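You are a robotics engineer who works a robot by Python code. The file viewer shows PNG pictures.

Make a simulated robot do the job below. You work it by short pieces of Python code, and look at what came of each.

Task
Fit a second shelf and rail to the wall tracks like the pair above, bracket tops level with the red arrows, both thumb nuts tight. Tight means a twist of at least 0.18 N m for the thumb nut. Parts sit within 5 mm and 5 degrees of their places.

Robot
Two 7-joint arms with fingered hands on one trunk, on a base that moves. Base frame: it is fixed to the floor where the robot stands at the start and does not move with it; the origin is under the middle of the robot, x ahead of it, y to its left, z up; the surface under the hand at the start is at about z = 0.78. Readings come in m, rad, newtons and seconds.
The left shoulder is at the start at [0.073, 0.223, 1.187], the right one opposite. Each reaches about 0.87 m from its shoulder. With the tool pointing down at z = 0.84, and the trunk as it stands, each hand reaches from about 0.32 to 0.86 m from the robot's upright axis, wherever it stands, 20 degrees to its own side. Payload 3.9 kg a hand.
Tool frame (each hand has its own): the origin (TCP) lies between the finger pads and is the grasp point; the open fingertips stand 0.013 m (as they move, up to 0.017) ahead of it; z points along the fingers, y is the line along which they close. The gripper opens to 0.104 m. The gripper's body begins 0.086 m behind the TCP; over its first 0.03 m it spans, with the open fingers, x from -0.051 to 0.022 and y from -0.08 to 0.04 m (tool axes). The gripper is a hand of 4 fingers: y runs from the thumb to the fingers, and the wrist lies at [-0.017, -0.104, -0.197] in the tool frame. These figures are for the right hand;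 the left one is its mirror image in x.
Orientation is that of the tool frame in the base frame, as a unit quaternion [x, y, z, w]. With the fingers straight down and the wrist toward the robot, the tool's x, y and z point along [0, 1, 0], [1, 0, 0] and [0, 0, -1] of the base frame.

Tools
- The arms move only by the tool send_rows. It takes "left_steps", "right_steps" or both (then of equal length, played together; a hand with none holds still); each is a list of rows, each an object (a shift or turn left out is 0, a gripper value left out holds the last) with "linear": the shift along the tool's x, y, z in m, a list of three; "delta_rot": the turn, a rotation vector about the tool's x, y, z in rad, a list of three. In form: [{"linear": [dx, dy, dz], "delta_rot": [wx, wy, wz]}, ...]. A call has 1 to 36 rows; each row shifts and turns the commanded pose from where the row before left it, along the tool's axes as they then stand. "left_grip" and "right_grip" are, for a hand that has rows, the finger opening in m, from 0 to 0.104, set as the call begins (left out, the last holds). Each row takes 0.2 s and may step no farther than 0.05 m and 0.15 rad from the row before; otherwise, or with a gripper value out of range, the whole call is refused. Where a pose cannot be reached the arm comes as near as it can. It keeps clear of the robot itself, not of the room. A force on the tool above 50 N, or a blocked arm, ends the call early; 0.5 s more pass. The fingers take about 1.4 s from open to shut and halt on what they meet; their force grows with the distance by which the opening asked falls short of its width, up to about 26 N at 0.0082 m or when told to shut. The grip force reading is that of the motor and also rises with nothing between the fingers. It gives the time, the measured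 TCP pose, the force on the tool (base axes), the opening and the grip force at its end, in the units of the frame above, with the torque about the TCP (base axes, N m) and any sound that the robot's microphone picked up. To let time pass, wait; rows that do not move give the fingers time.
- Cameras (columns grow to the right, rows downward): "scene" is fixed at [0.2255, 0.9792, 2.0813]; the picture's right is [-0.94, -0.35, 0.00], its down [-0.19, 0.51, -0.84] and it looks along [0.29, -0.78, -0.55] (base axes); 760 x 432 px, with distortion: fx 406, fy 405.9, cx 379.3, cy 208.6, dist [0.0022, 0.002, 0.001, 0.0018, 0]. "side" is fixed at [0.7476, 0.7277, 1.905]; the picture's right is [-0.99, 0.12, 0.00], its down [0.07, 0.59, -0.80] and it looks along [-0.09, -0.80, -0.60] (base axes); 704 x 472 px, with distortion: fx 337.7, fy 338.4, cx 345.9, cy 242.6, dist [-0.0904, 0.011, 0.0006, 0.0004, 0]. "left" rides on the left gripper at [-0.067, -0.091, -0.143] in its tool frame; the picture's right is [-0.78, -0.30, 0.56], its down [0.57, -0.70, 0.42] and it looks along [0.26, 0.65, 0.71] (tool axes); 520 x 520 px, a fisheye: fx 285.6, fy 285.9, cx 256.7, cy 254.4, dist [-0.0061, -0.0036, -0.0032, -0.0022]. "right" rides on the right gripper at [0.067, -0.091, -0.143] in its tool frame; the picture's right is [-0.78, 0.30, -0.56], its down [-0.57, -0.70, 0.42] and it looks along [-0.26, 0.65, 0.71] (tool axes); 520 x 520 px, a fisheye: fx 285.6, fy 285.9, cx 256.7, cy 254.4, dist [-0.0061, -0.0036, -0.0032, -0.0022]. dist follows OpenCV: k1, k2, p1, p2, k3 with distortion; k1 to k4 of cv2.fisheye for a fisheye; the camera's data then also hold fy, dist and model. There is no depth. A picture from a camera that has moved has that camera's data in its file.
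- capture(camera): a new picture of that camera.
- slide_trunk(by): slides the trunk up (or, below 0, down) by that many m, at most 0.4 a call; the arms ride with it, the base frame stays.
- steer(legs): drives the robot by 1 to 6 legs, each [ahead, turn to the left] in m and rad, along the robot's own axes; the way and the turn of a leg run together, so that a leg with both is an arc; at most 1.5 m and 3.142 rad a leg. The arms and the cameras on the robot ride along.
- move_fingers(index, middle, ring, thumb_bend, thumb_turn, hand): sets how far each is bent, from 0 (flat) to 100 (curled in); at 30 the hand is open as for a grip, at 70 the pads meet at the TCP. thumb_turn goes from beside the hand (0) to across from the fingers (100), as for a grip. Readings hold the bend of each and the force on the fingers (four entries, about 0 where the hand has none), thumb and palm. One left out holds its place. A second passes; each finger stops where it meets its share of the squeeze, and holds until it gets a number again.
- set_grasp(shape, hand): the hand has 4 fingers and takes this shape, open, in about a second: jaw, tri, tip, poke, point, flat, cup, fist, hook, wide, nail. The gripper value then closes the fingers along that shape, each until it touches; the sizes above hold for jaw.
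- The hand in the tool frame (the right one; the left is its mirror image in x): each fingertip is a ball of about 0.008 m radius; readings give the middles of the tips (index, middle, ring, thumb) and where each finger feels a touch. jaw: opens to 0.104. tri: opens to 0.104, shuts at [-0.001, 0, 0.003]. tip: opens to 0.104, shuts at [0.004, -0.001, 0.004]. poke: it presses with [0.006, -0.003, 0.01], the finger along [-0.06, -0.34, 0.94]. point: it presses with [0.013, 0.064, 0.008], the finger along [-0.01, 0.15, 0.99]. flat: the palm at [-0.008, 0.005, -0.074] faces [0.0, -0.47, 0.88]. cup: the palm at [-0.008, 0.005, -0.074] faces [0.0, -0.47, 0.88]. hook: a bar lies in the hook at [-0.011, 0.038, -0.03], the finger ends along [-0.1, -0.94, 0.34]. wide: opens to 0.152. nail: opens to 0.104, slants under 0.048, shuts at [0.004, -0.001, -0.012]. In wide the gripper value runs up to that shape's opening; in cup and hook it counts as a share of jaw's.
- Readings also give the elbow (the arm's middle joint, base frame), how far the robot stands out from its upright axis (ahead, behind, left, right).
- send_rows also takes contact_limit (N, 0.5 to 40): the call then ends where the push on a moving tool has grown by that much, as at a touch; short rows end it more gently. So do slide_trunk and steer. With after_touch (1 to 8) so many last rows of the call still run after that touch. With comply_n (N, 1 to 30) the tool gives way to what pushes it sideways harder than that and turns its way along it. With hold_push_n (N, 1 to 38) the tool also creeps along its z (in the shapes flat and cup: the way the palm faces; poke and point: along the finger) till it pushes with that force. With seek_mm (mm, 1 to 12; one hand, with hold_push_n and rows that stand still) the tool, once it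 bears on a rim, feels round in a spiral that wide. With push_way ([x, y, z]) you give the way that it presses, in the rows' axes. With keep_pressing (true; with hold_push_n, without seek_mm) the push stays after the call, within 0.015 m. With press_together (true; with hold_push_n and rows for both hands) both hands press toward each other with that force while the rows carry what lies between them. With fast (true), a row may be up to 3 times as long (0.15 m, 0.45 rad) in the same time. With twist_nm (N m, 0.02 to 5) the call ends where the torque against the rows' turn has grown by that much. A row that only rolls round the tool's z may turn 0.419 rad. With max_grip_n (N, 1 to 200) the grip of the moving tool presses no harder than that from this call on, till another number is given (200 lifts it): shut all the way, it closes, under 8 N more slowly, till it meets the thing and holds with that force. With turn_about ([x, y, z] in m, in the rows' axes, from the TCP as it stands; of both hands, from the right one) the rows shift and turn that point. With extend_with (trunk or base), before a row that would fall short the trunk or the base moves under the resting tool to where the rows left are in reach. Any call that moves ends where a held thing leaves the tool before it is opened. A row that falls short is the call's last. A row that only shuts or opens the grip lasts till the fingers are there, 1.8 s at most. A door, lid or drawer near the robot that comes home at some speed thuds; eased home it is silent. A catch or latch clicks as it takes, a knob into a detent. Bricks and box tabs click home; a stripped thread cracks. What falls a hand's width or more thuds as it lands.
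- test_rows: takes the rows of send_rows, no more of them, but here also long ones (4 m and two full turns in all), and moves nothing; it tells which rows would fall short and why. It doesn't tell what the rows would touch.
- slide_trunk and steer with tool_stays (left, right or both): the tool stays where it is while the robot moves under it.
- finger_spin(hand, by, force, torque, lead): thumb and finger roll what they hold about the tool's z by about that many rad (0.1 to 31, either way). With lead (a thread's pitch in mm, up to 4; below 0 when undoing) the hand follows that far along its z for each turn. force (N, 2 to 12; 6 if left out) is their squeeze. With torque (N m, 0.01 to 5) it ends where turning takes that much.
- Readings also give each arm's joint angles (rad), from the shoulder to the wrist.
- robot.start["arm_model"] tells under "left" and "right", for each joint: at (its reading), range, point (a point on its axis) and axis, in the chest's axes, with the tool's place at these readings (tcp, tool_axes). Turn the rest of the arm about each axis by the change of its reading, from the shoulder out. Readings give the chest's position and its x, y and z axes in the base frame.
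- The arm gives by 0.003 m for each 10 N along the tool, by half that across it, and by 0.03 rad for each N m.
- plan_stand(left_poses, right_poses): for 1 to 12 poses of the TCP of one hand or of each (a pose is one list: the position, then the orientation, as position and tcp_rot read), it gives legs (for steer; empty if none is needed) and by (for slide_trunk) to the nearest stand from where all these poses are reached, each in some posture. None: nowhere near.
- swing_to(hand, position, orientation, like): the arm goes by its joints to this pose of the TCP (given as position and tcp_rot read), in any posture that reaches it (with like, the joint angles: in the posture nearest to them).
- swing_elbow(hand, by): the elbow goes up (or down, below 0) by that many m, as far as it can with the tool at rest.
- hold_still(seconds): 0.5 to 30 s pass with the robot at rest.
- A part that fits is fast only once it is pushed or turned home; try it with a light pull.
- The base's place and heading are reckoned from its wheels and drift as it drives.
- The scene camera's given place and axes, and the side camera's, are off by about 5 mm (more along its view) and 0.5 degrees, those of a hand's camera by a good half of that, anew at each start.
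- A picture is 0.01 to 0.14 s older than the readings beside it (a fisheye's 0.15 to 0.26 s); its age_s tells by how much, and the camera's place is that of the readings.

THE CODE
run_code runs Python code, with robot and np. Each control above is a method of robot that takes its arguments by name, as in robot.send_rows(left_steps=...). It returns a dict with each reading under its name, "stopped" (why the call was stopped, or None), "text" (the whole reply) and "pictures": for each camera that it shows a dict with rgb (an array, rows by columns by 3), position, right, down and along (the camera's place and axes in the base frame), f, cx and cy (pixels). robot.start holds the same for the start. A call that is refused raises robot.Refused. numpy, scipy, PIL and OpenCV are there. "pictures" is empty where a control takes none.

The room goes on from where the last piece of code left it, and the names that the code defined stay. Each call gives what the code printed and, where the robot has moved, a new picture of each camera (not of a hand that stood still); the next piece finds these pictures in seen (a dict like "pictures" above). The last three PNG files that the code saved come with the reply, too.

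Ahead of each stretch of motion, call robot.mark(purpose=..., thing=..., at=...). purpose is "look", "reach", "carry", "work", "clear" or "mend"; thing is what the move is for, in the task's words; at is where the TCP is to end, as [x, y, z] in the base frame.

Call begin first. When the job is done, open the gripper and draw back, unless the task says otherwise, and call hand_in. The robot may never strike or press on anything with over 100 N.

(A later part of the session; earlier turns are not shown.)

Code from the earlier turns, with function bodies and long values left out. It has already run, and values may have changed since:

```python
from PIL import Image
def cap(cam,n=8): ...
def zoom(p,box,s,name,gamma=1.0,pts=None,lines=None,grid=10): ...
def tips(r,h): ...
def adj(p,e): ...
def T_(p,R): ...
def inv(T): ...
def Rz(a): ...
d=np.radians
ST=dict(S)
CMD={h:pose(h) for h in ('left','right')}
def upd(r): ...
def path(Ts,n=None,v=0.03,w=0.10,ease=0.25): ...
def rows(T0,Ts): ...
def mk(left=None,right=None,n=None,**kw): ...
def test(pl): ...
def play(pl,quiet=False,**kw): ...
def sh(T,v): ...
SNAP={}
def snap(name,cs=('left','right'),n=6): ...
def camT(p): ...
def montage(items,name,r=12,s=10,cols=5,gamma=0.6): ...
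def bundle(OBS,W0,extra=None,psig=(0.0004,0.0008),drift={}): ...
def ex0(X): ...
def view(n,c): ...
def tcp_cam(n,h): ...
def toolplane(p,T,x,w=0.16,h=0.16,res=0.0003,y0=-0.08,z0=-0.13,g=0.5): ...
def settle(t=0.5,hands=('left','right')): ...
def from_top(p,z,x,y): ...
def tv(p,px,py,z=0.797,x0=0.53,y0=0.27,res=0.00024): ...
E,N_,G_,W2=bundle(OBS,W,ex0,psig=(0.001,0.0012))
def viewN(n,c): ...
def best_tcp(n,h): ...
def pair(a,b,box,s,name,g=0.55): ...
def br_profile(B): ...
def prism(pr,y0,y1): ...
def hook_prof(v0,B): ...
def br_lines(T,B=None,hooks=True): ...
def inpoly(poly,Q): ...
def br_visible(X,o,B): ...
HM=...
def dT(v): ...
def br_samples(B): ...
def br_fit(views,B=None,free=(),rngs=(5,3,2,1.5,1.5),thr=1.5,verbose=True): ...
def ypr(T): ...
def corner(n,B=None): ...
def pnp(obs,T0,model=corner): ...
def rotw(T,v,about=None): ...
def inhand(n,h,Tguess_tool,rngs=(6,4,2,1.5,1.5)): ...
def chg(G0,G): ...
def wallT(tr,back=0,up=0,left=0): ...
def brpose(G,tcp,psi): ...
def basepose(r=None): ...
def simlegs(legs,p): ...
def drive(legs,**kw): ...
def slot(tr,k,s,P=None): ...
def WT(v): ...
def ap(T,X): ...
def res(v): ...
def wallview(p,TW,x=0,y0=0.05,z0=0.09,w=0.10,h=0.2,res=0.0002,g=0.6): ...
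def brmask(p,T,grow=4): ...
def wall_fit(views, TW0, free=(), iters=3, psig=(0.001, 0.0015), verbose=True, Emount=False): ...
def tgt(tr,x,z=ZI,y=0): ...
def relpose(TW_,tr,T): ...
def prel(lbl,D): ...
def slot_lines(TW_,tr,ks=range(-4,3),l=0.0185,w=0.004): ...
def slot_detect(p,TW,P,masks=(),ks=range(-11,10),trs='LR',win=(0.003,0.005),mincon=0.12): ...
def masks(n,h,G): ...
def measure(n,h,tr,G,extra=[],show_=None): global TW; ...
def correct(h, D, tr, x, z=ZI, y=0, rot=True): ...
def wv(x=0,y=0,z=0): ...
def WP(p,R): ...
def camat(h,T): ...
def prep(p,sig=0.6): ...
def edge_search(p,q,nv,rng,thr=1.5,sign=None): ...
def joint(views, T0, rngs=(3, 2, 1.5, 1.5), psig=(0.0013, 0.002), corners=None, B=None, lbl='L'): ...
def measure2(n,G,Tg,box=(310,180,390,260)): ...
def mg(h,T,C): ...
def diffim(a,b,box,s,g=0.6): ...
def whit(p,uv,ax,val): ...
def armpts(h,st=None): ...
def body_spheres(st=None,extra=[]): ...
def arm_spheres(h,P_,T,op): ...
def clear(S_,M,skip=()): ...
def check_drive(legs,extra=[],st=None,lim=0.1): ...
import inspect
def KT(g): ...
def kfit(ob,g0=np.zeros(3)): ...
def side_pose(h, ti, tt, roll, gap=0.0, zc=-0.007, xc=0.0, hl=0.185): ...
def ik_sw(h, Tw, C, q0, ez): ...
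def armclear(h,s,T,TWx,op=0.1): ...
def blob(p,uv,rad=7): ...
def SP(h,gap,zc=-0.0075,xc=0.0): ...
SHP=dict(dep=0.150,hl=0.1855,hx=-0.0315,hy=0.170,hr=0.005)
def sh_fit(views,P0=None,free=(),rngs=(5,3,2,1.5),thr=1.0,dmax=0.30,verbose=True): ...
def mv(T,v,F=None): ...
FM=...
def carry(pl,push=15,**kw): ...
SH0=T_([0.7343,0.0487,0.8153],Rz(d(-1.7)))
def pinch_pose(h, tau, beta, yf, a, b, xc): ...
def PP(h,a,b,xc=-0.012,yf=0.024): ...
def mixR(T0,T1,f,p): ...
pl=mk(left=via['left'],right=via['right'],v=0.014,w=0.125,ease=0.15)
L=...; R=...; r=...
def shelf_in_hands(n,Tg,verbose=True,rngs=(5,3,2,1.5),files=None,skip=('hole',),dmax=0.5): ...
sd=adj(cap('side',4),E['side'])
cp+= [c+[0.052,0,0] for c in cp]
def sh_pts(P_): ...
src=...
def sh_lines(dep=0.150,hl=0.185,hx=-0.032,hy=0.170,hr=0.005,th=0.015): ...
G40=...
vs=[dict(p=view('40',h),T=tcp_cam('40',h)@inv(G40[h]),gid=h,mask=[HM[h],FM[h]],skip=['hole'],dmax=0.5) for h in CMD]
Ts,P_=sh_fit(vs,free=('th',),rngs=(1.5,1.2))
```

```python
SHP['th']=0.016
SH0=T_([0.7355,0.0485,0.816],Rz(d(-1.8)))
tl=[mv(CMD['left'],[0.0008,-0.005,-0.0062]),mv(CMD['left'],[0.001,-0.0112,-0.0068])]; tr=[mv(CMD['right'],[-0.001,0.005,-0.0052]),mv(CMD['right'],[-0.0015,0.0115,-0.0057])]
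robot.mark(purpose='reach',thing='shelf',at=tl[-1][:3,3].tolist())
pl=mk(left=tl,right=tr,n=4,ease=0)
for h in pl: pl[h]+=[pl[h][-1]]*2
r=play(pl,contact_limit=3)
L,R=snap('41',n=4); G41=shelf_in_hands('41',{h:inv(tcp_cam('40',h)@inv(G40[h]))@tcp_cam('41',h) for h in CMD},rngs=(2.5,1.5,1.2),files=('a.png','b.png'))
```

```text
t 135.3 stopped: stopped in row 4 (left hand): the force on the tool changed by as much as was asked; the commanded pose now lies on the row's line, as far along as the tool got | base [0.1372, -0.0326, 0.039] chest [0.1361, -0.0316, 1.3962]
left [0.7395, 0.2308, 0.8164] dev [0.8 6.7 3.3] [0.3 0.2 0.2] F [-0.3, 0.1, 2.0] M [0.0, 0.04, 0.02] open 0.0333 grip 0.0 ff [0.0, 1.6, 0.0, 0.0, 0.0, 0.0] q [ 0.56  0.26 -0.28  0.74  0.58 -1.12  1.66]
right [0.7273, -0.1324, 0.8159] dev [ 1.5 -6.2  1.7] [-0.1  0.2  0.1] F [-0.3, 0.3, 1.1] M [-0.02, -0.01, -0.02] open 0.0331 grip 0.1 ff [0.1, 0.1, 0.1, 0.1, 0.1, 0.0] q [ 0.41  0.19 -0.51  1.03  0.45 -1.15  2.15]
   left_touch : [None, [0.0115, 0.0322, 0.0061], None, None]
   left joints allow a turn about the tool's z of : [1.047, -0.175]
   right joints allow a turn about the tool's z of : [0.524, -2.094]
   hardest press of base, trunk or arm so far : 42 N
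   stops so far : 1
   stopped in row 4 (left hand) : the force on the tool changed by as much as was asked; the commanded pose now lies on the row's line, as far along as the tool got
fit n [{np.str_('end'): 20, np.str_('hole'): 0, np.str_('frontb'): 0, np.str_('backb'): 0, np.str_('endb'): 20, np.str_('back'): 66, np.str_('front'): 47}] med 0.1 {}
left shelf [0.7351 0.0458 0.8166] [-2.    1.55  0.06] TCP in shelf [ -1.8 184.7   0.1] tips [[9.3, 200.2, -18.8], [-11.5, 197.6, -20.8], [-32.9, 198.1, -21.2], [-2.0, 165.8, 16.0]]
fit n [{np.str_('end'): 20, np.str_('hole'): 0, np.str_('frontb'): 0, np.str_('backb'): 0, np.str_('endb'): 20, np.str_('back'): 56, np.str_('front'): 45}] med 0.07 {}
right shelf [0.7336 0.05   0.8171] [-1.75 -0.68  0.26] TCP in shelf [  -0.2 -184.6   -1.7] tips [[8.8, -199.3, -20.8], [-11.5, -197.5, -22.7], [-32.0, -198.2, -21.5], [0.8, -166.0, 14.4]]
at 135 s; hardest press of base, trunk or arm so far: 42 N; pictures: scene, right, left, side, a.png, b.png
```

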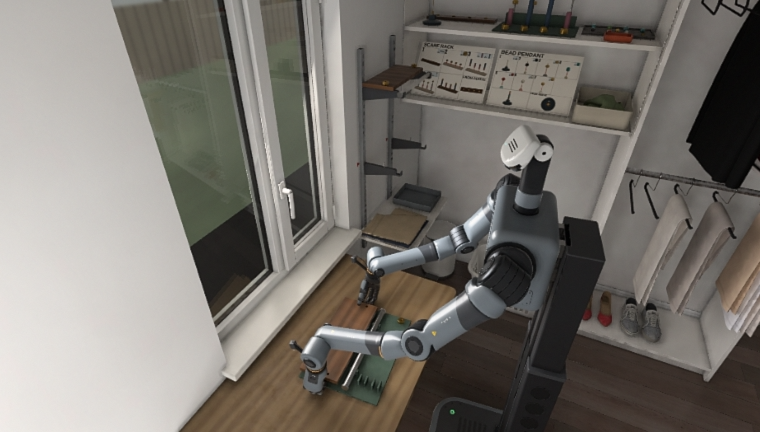

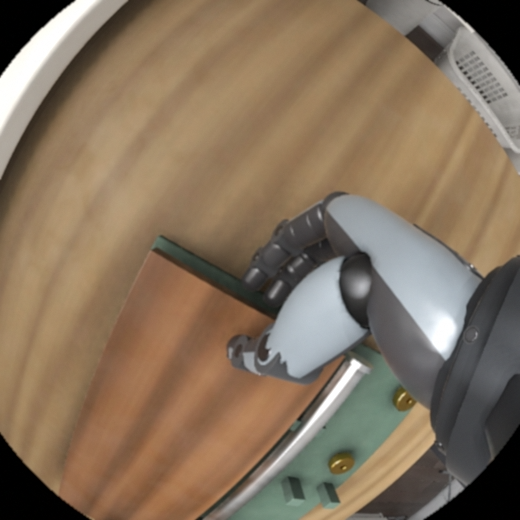

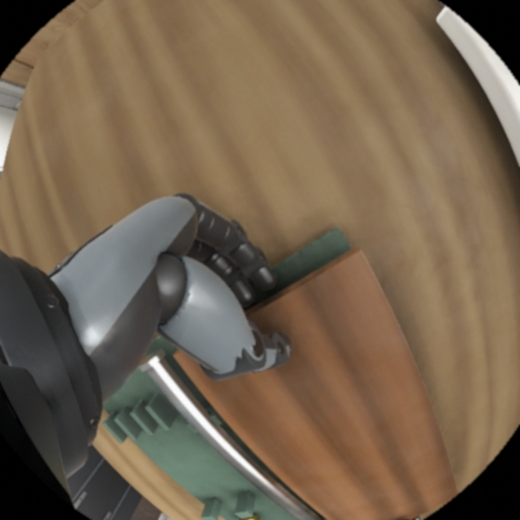

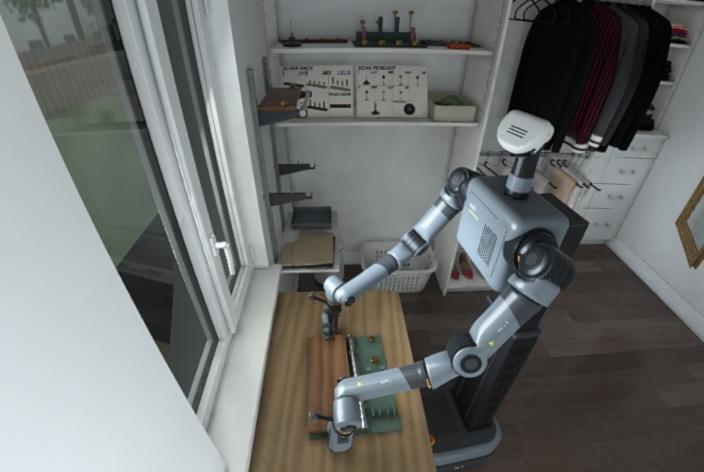

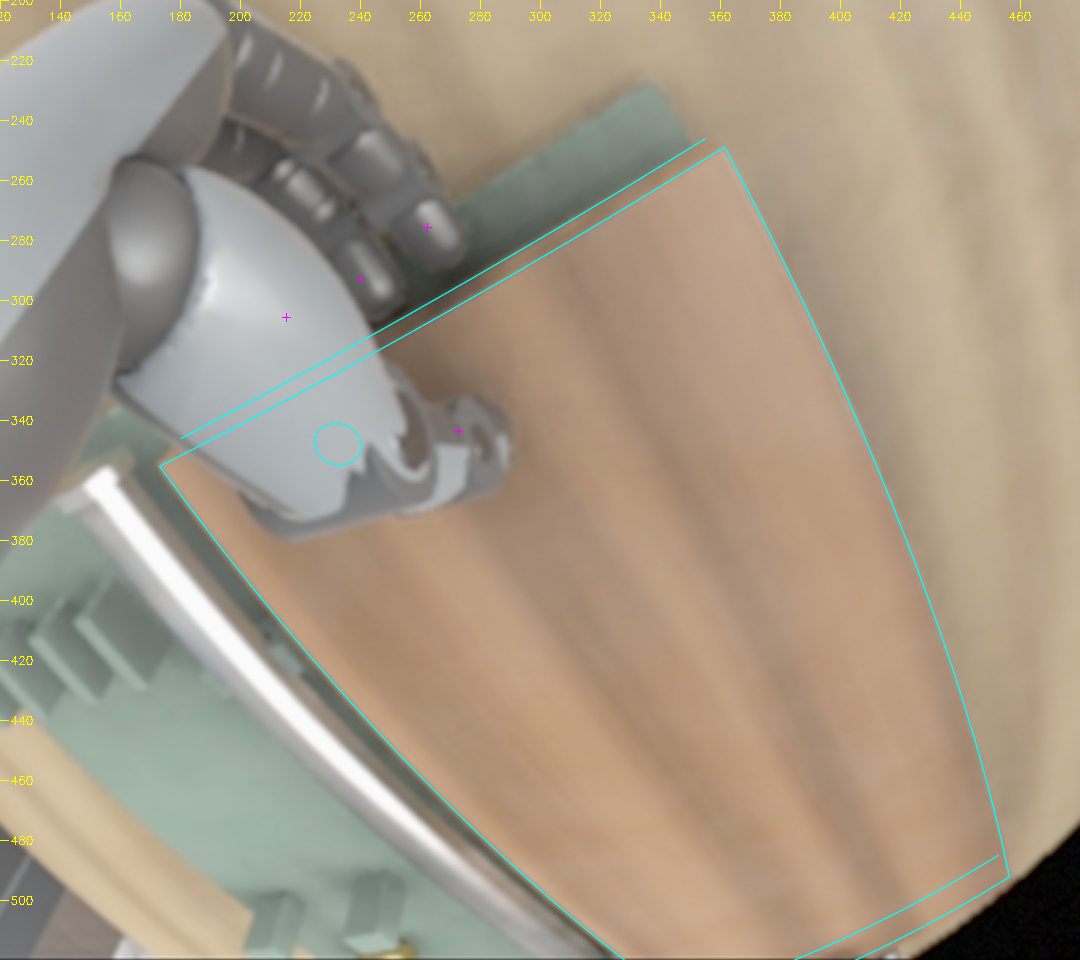

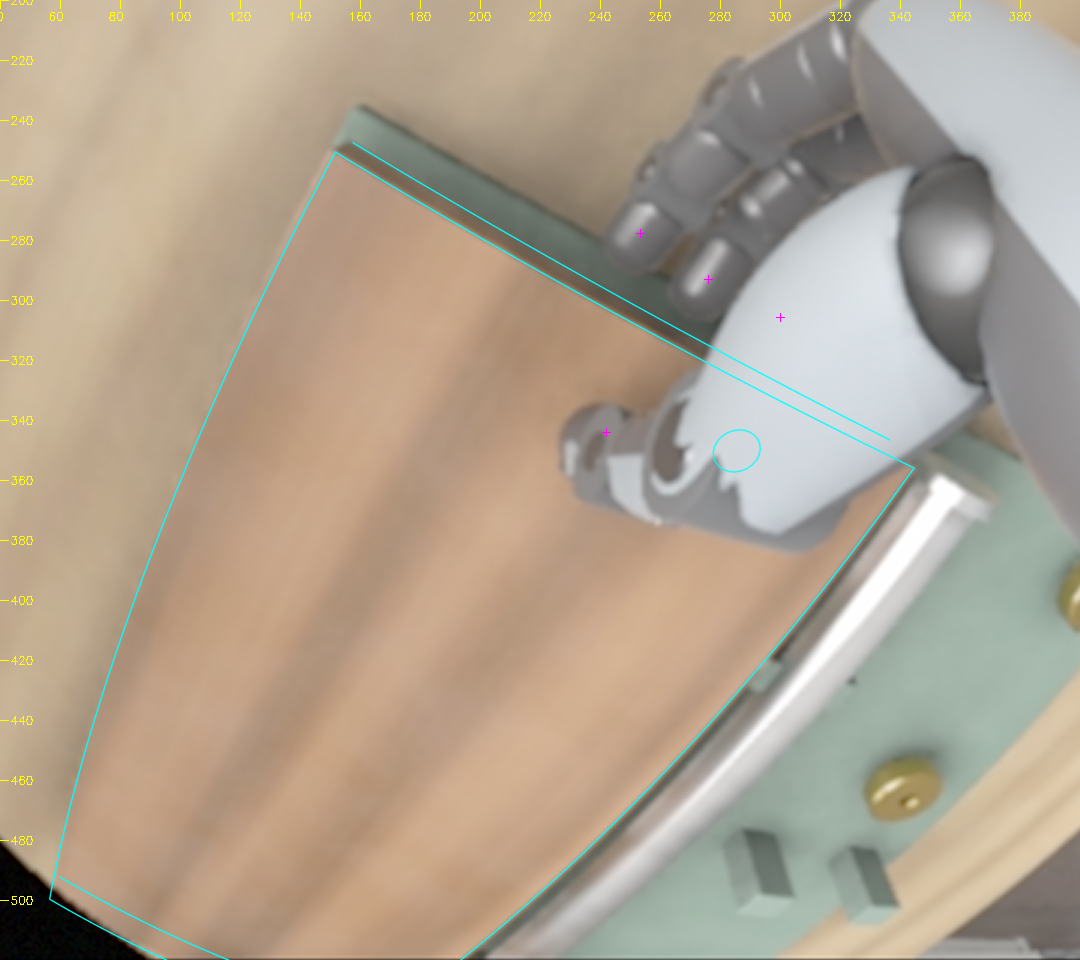

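```python
for h in CMD: CMD[h][:3,:3]=pl[h][-1][:3,:3]
tl=mv(CMD['left'],[0,-0.0065,0.0006]); tr=mv(CMD['right'],[0,0.0062,0.0009])
pl=mk(left=tl,right=tr,n=2,ease=0)
r=play(pl)
robot.mark(purpose='reach',thing='shelf',at=tl[:3,3].tolist())
r=play({h:[CMD[h]]*6 for h in CMD},left_grip=0.0,right_grip=0.0,max_grip_n=12)
print(r['left_fingertips'],r['right_fingertips'],r['left_bend'],r['right_bend'])
L,R=snap('42',n=3); G42=shelf_in_hands('42',{h:inv(tcp_cam('41',h)@inv(G41[h]))@tcp_cam('42',h) for h in CMD},rngs=(4,2.5,1.5,1.2),files=('a.png','b.png'))
```

```text
t 136.2 stopped: None | base [0.1372, -0.0326, 0.039] chest [0.1356, -0.0328, 1.3969]
left [0.7392, 0.2271, 0.8179] dev [-0.1  2.8  0.9] [0.1 0.2 0.3] F [0.2, 2.4, 3.1] M [0.15, 0.05, -0.04] open 0.0336 grip 0.0 ff [0.0, 4.2, 0.0, 0.0, 0.1, 0.0] q [ 0.55  0.26 -0.28  0.75  0.56 -1.12  1.67]
right [0.7251, -0.1262, 0.8163] dev [-2.4  0.  -0.5] [-0.2  0.   0.1] F [0.5, -1.8, 0.8] M [-0.07, 0.03, 0.0] open 0.0336 grip 0.1 ff [0.2, 2.2, 0.3, 0.1, 0.1, 0.1] q [ 0.42  0.22 -0.57  1.05  0.48 -1.14  2.19]
   left_touch : [None, [0.0118, 0.0365, 0.0051], None, None]
   right_touch : [None, [-0.0132, 0.0254, 0.0065], None, None]
   left joints allow a turn about the tool's z of : [1.047, -0.175]
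   right joints allow a turn about the tool's z of : [0.524, -2.094]
   hardest press of base, trunk or arm so far : 42 N
   stops so far : 1
t 138.8 stopped: None | base [0.1372, -0.0326, 0.039] chest [0.1359, -0.0324, 1.3968]
left [0.7396, 0.2258, 0.8164] dev [ 0.3  1.5 -0.6] [0.3 0.2 0.3] F [0.2, 4.1, 1.6] M [0.06, 0.01, 0.02] open 0.0228 grip 5.2 ff [2.5, 2.3, 0.4, 0.0, 3.2, 0.0] q [ 0.55  0.26 -0.28  0.74  0.57 -1.12  1.67]
right [0.7254, -0.1261, 0.8165] dev [-2.1  0.1 -0.3] [0.1 0.  0.1] F [0.3, -2.1, 1.0] M [0.17, -0.04, 0.01] open 0.0237 grip 11.7 ff [5.4, 3.1, 2.3, 0.0, 9.9, 0.1] q [ 0.42  0.22 -0.57  1.05  0.49 -1.14  2.19]
   left_mean force : [0.07, 3.24, 1.57]
   left_touch : [[-0.0077, 0.0151, 0.0064], [0.0118, 0.0226, 0.0039], [0.0313, 0.0144, 0.0003], [0.0009, -0.0093, 0.0063]]
   right_mean force : [-0.72, -2.37, 0.44]
   right_touch : [[0.0092, 0.0175, 0.0035], [-0.0109, 0.0181, 0.0023], [-0.0316, 0.0168, -0.0014], [-0.002, -0.0102, 0.0081]]
   left joints allow a turn about the tool's z of : [1.047, -0.175]
   right joints allow a turn about the tool's z of : [0.524, -2.094]
   hardest press of base, trunk or arm so far : 42 N
   stops so far : 1
[[-0.0086, 0.021, 0.0042], [0.0108, 0.0204, 0.003], [0.0309, 0.0228, 0.0001], [-0.0002, -0.0145, 0.0019]] [[0.0094, 0.0228, 0.0042], [-0.0114, 0.0233, 0.0039], [-0.0312, 0.0229, 0.0002], [0.0005, -0.0126, 0.0023]] [60.0, 60.0, 60.0, 63.0, 100.0] [59.0, 58.0, 58.0, 64.0, 100.0]
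fit n [{np.str_('end'): 19, np.str_('hole'): 0, np.str_('frontb'): 0, np.str_('backb'): 0, np.str_('endb'): 18, np.str_('back'): 67, np.str_('front'): 48}] med 0.09 {}
left shelf [0.7348 0.0445 0.8173] [-1.92  1.6   0.03] TCP in shelf [ -1.8 181.2   0.4] tips [[7.9, 193.9, -16.3], [-11.5, 192.5, -17.5], [-31.7, 194.3, -19.7], [-1.6, 169.7, 9.4]]
fit n [{np.str_('end'): 20, np.str_('hole'): 0, np.str_('frontb'): 0, np.str_('backb'): 0, np.str_('endb'): 15, np.str_('back'): 56, np.str_('front'): 47}] med 0.07 {}
right shelf [0.7338 0.0493 0.8176] [-1.8  -0.99  0.36] TCP in shelf [  -2.2 -177.4   -1.1] tips [[7.4, -191.6, -19.3], [-13.3, -190.1, -21.1], [-33.4, -190.5, -19.8], [-1.3, -166.9, 6.2]]
at 139 s; hardest press of base, trunk or arm so far: 42 N; pictures: scene, right, left, side, a.png, b.png
```

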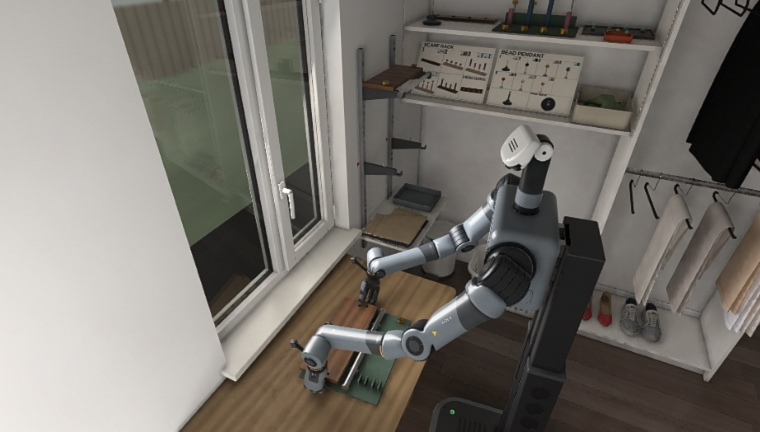

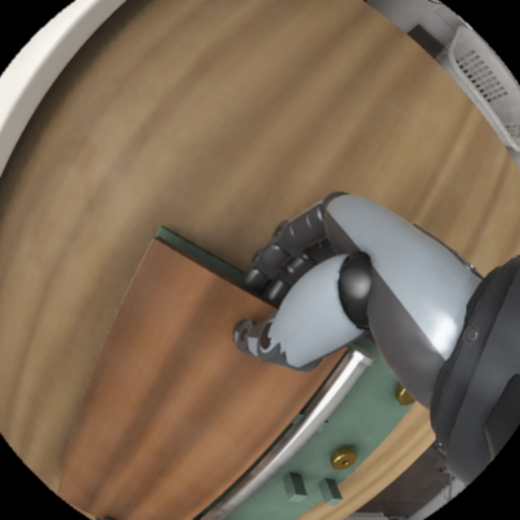

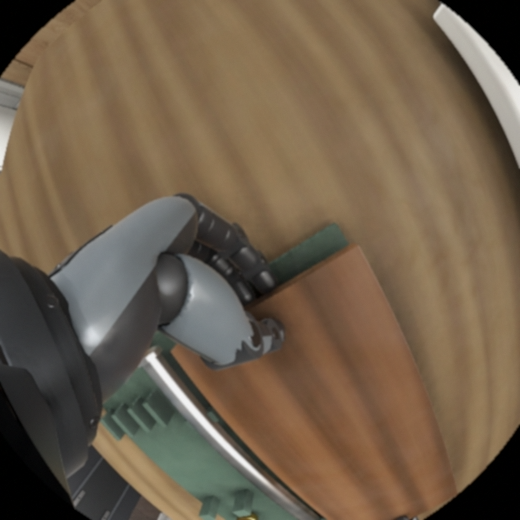

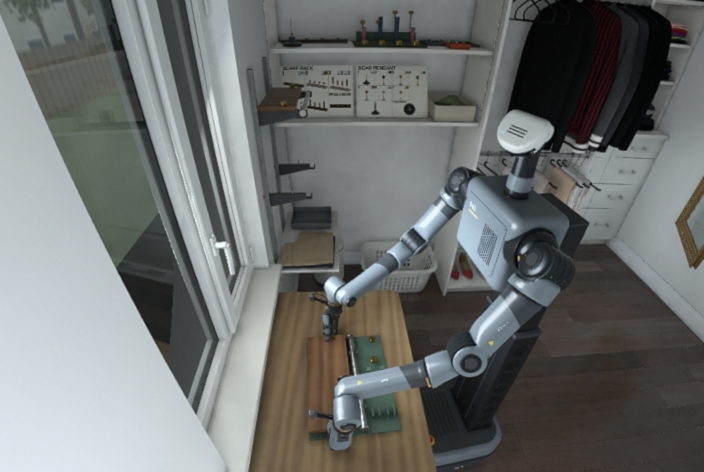

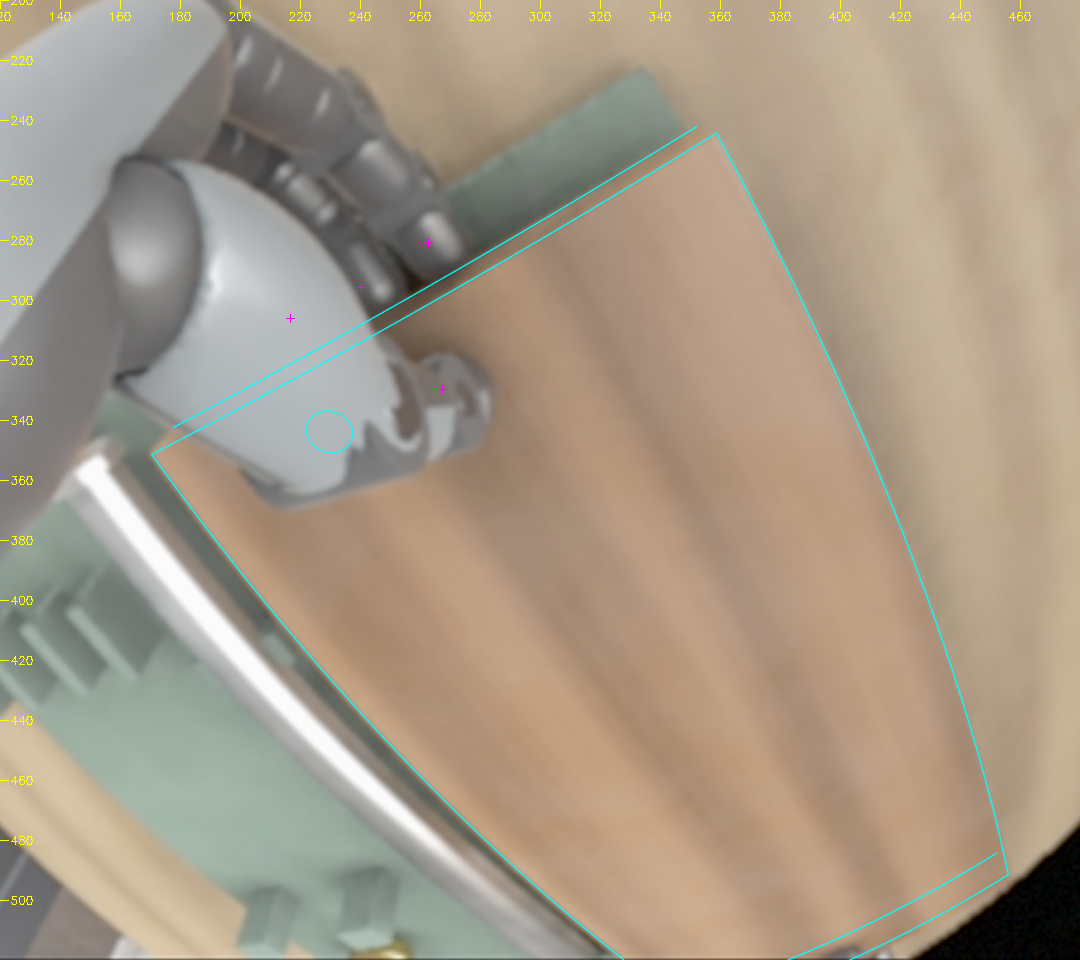

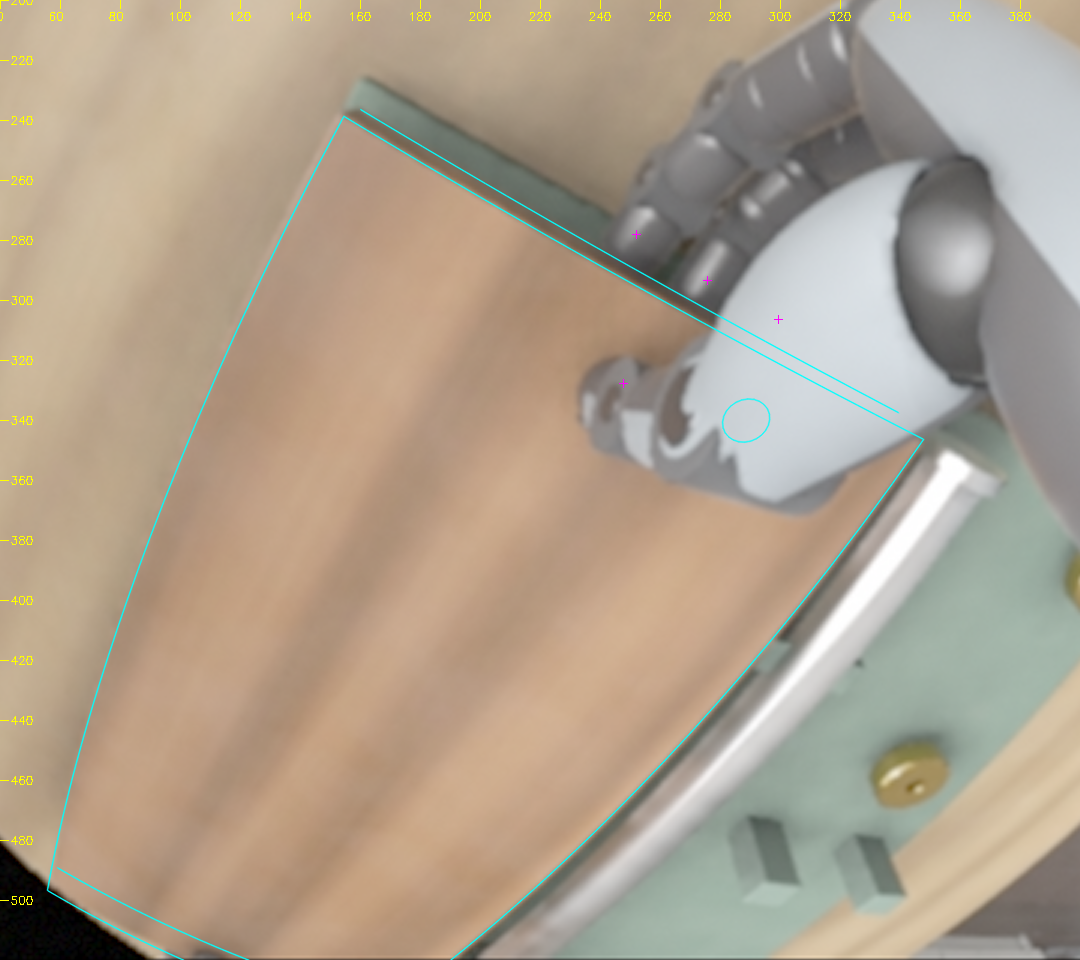

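```python
robot.mark(purpose='carry',thing='shelf',at=mv(CMD['left'],[0,0,0.012])[:3,3].tolist())
pl=mk(left=mv(CMD['left'],[0,0,0.012]),right=mv(CMD['right'],[0,0,0.012]),n=5)
for h in pl: pl[h]=[CMD[h]]*2+pl[h]+[pl[h][-1]]*3
r=carry(pl,push=6)
print(r['left_fingertips'],r['right_fingertips'])
L,R=snap('43',n=3); G43=shelf_in_hands('43',G42,rngs=(3,2,1.5,1.2),files=('a.png','b.png'))
```

```text
t 141.3 stopped: None | base [0.1372, -0.0326, 0.039] chest [0.1384, -0.0319, 1.3961]
left [0.7389, 0.2244, 0.8257] dev [-0.4  0.1 -3.3] [-0.1  0.4  0.1] F [0.1, 5.5, -2.7] M [0.08, -0.04, 0.01] open 0.0207 grip 4.2 ff [3.7, 2.6, 0.7, 0.0, 1.0, 0.0] q [ 0.52  0.26 -0.27  0.83  0.55 -1.17  1.7 ]
right [0.7257, -0.1261, 0.8265] dev [-1.8  0.1 -2.3] [-0.1  0.1  0.4] F [-0.1, -5.2, -3.0] M [0.1, 0.02, -0.08] open 0.0237 grip 11.8 ff [7.0, 4.1, 1.5, 0.0, 7.8, 0.1] q [ 0.41  0.23 -0.56  1.1   0.48 -1.18  2.2 ]
   left_mean force : [0.32, 5.88, -3.13]
   left_touch : [[-0.0083, 0.017, 0.0082], [0.0118, 0.017, 0.0057], [0.0305, 0.0147, 0.0005], [0.0017, -0.0067, 0.0074]]
   right_mean force : [0.02, -6.11, -2.26]
   right_touch : [[0.0087, 0.0184, 0.0053], [-0.0105, 0.0179, 0.001], [-0.0309, 0.0173, -0.0028], [-0.0028, -0.0096, 0.0093]]
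   left joints allow a turn about the tool's z of : [1.222, -0.349]
   right joints allow a turn about the tool's z of : [0.698, -2.094]
   hardest press of base, trunk or arm so far : 42 N
   stops so far : 1
bend [60.0, 59.0, 59.0, 66.0, 100.0] [57.0, 58.0, 59.0, 63.0, 100.0] elbows [0.3756, 0.2513, 1.1704] [0.3646, -0.2857, 1.1432]
[[-0.0095, 0.0213, 0.0034], [0.0107, 0.0229, 0.0047], [0.0309, 0.0228, 0.0001], [0.0004, -0.0121, 0.0019]] [[0.0089, 0.024, 0.0036], [-0.0114, 0.0233, 0.0039], [-0.0304, 0.022, -0.0004], [0.0014, -0.0119, 0.0018]]
fit n [{np.str_('end'): 21, np.str_('hole'): 0, np.str_('frontb'): 0, np.str_('backb'): 0, np.str_('endb'): 18, np.str_('back'): 65, np.str_('front'): 45}] med 0.12 {}
left shelf [0.7367 0.0438 0.8254] [-1.62  5.34 -0.35] TCP in shelf [ -2.8 180.4   2.3] tips [[8.6, 194.1, -13.1], [-10.8, 192.5, -18.9], [-31.4, 193.8, -19.4], [-3.6, 170.5, 9.4]]
fit n [{np.str_('end'): 22, np.str_('hole'): 0, np.str_('frontb'): 0, np.str_('backb'): 0, np.str_('endb'): 13, np.str_('back'): 54, np.str_('front'): 45}] med 0.13 {}
right shelf [0.7363 0.0495 0.8254] [-1.7   3.9   0.22] TCP in shelf [  -3.4 -177.2    1. ] tips [[7.0, -192.7, -16.9], [-12.9, -189.9, -19.9], [-32.4, -190.0, -19.1], [-2.2, -167.6, 8.3]]
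at 141 s; hardest press of base, trunk or arm so far: 42 N; pictures: scene, right, left, side, a.png, b.png
```

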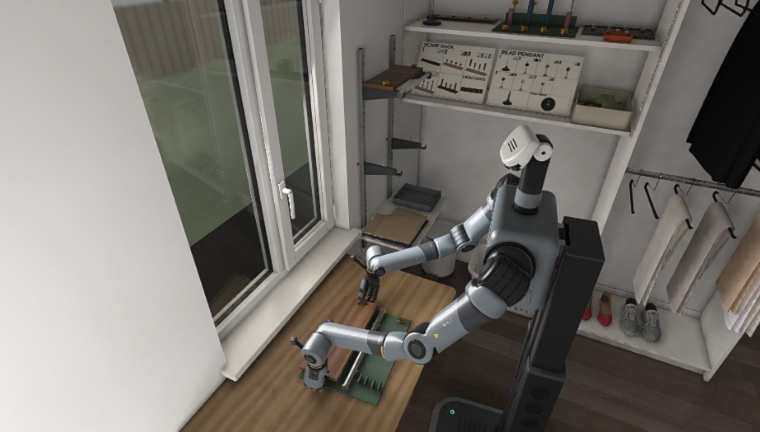

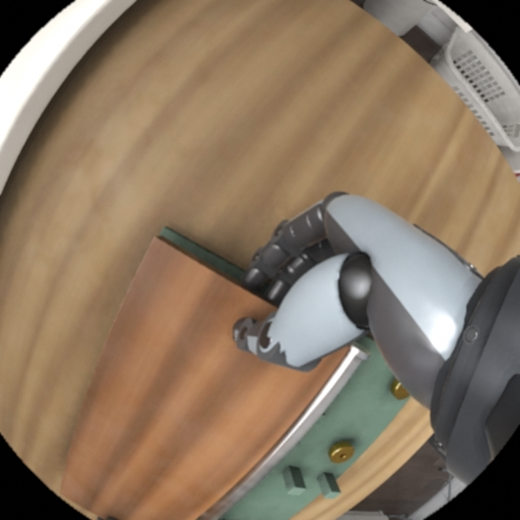

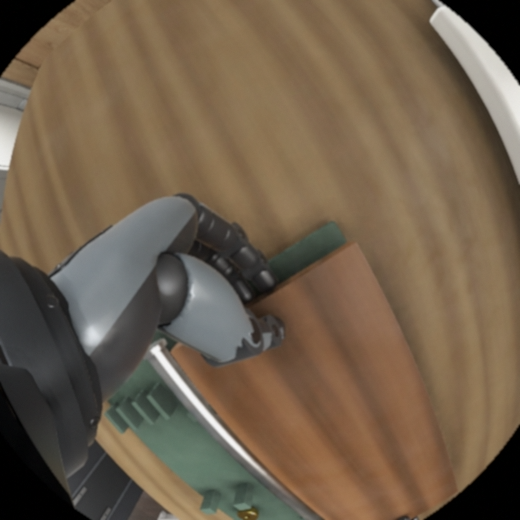

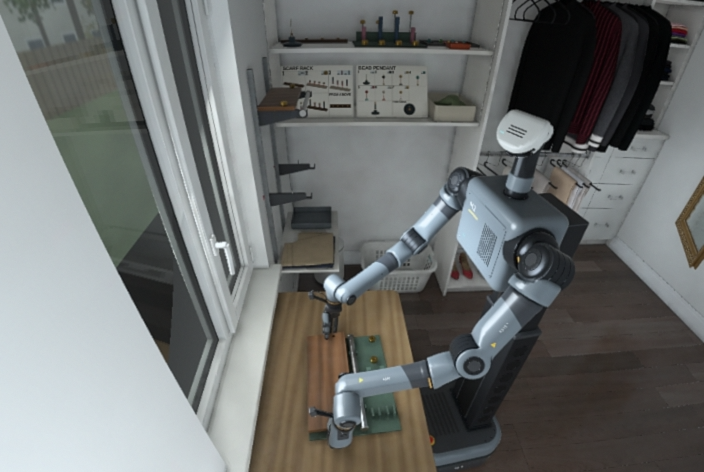

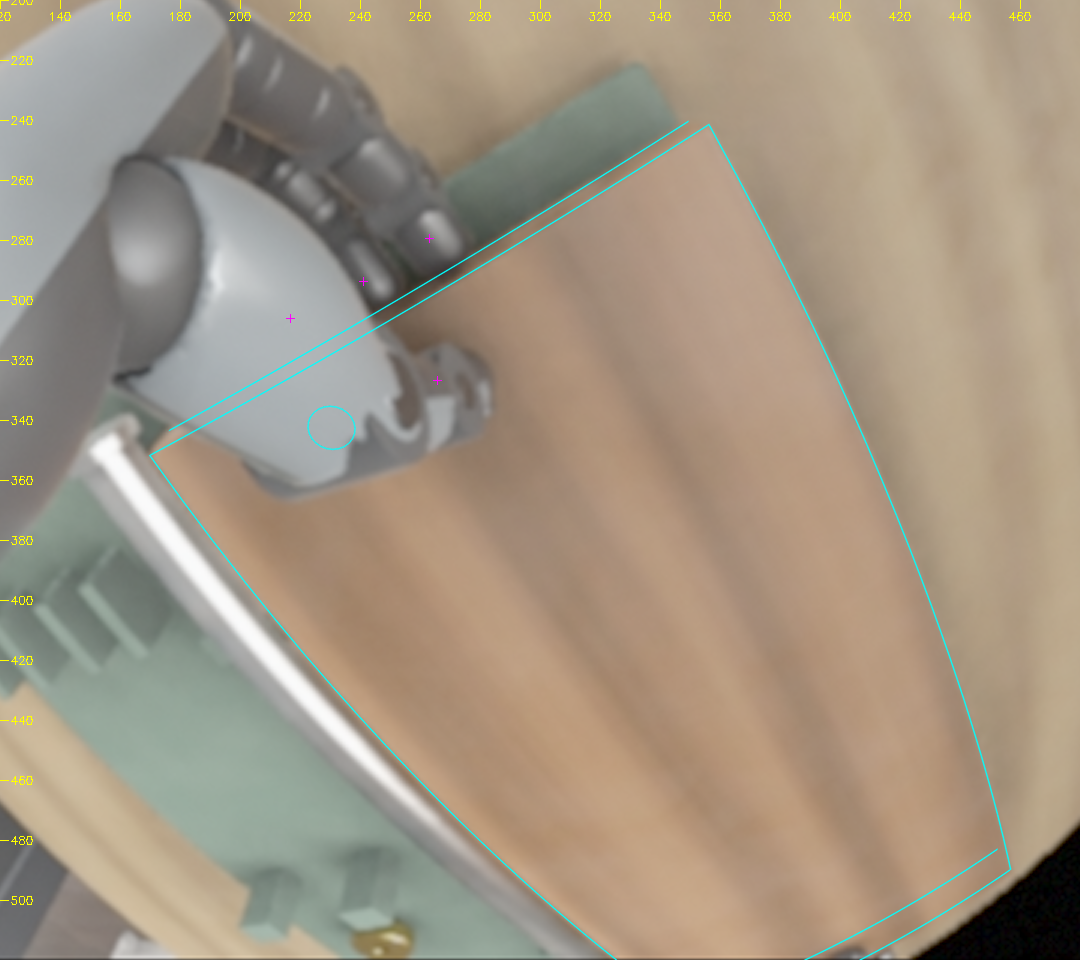

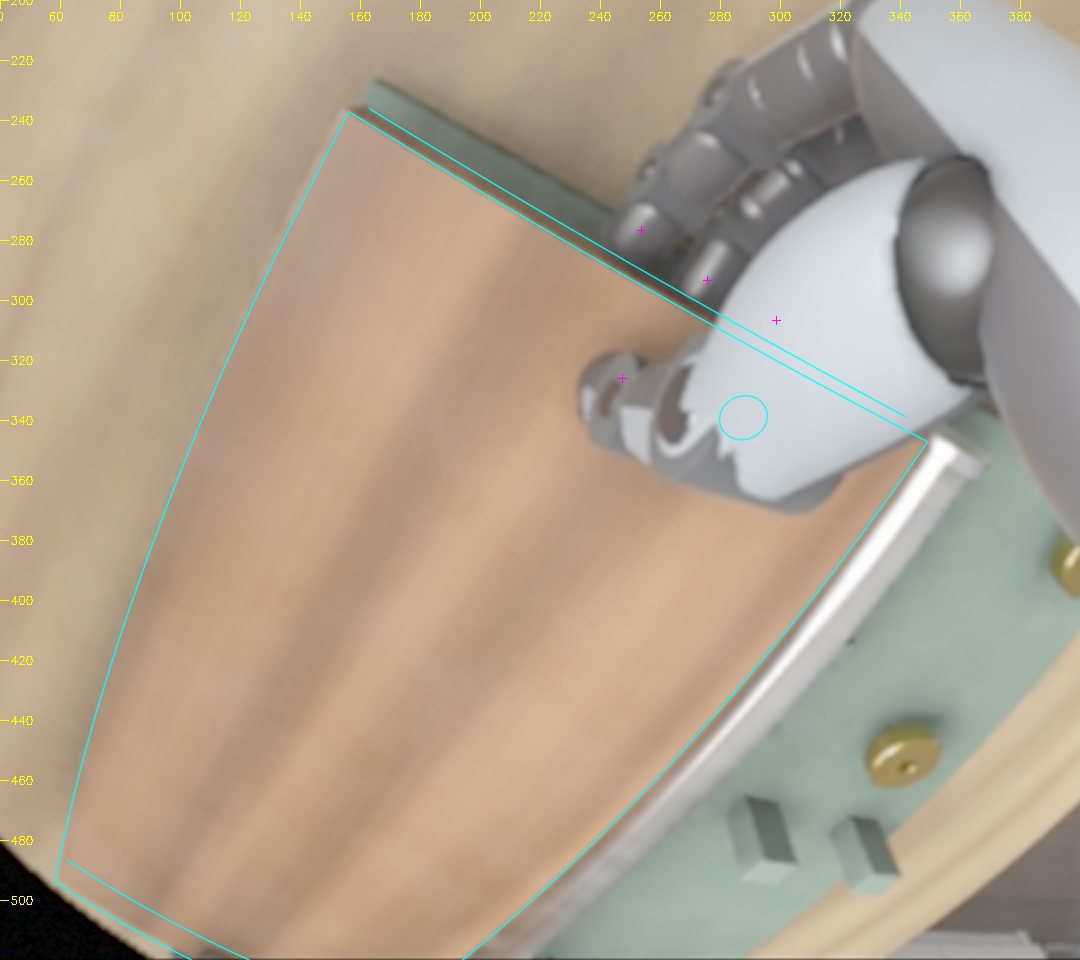

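```python
tg={h:[mv(CMD[h],[0,0.019,0]),mv(CMD[h],[0,0.021,-0.004]),mv(CMD[h],[0,0.021,-0.0115])] for h in CMD}
robot.mark(purpose='mend',thing='shelf',at=tg['left'][-1][:3,3].tolist())
pl=mk(left=tg['left'],right=tg['right'],n=6,ease=0.2)
for h in pl: pl[h]+=[pl[h][-1]]*2
r=carry(pl,push=5)
L,R=snap('44',n=3); G44=shelf_in_hands('44',G42,rngs=(3,2,1.5,1.2))
Image.fromarray(np.hstack([zoom(L,(200,180,400,380),4,None,0.55,grid=20),zoom(R,(120,180,320,380),4,None,0.55,grid=20)])).save('a.png')
```

```text
t 143.2 stopped: None | base [0.1372, -0.0326, 0.039] chest [0.1353, -0.0328, 1.3951]
left [0.7397, 0.2474, 0.8167] dev [-0.3  2.1 -0.8] [-0.1  0.1  0.3] F [-0.5, 5.3, 1.8] M [0.03, -0.04, 0.0] open 0.022 grip 4.6 ff [3.7, 1.9, 0.6, 0.0, 1.7, 0.1] q [ 0.57  0.28 -0.26  0.7   0.59 -1.11  1.62]
right [0.725, -0.1064, 0.8193] dev [-3.2 -1.2  2. ] [-0.2  0.1  0. ] F [-1.0, -5.9, 5.0] M [0.03, -0.01, -0.04] open 0.0222 grip 12.3 ff [5.7, 11.8, 2.0, 0.0, 11.5, 0.1] q [ 0.44  0.18 -0.58  1.03  0.46 -1.14  2.22]
   left_mean force : [-0.67, 5.95, 1.68]
   left_touch : [[-0.0085, 0.0144, 0.0072], [0.0106, 0.0149, 0.0052], [0.0311, 0.0155, 0.0029], [0.0008, -0.0079, 0.0073]]
   right_mean force : [-0.5, -6.81, 3.67]
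   right_touch : [[0.0095, 0.0164, 0.0047], [-0.0108, 0.0174, 0.0015], [-0.0306, 0.0168, -0.0013], [-0.0021, -0.0097, 0.0081]]
   left joints allow a turn about the tool's z of : [1.047, -0.175]
   right joints allow a turn about the tool's z of : [0.524, -2.094]
   hardest press of base, trunk or arm so far : 42 N
   stops so far : 1
bend [62.0, 60.0, 60.0, 63.0, 100.0] [59.0, 59.0, 58.0, 66.0, 100.0] elbows [0.3919, 0.2546, 1.1764] [0.3659, -0.2701, 1.1483]
fit n [{np.str_('end'): 20, np.str_('hole'): 0, np.str_('frontb'): 0, np.str_('backb'): 0, np.str_('endb'): 18, np.str_('back'): 65, np.str_('front'): 47}] med 0.08 {}
left shelf [0.7355 0.066  0.8173] [-1.82  1.67 -0.25] TCP in shelf [ -1.7 181.8   1.6] tips [[7.3, 193.2, -13.2], [-11.1, 193.6, -16.9], [-32.2, 193.6, -17.8], [-2.6, 170.7, 9.1]]
fit n [{np.str_('end'): 21, np.str_('hole'): 0, np.str_('frontb'): 0, np.str_('backb'): 0, np.str_('endb'): 17, np.str_('back'): 58, np.str_('front'): 47}] med 0.09 {}
right shelf [0.7338 0.0698 0.8185] [-1.61 -0.69 -0.16] TCP in shelf [  -2.1 -177.9   -0.6] tips [[7.0, -191.9, -17.9], [-13.0, -190.0, -19.3], [-33.2, -190.8, -19.0], [-2.2, -167.3, 7.8]]
at 143 s; hardest press of base, trunk or arm so far: 42 N; pictures: scene, right, left, side, a.png
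```

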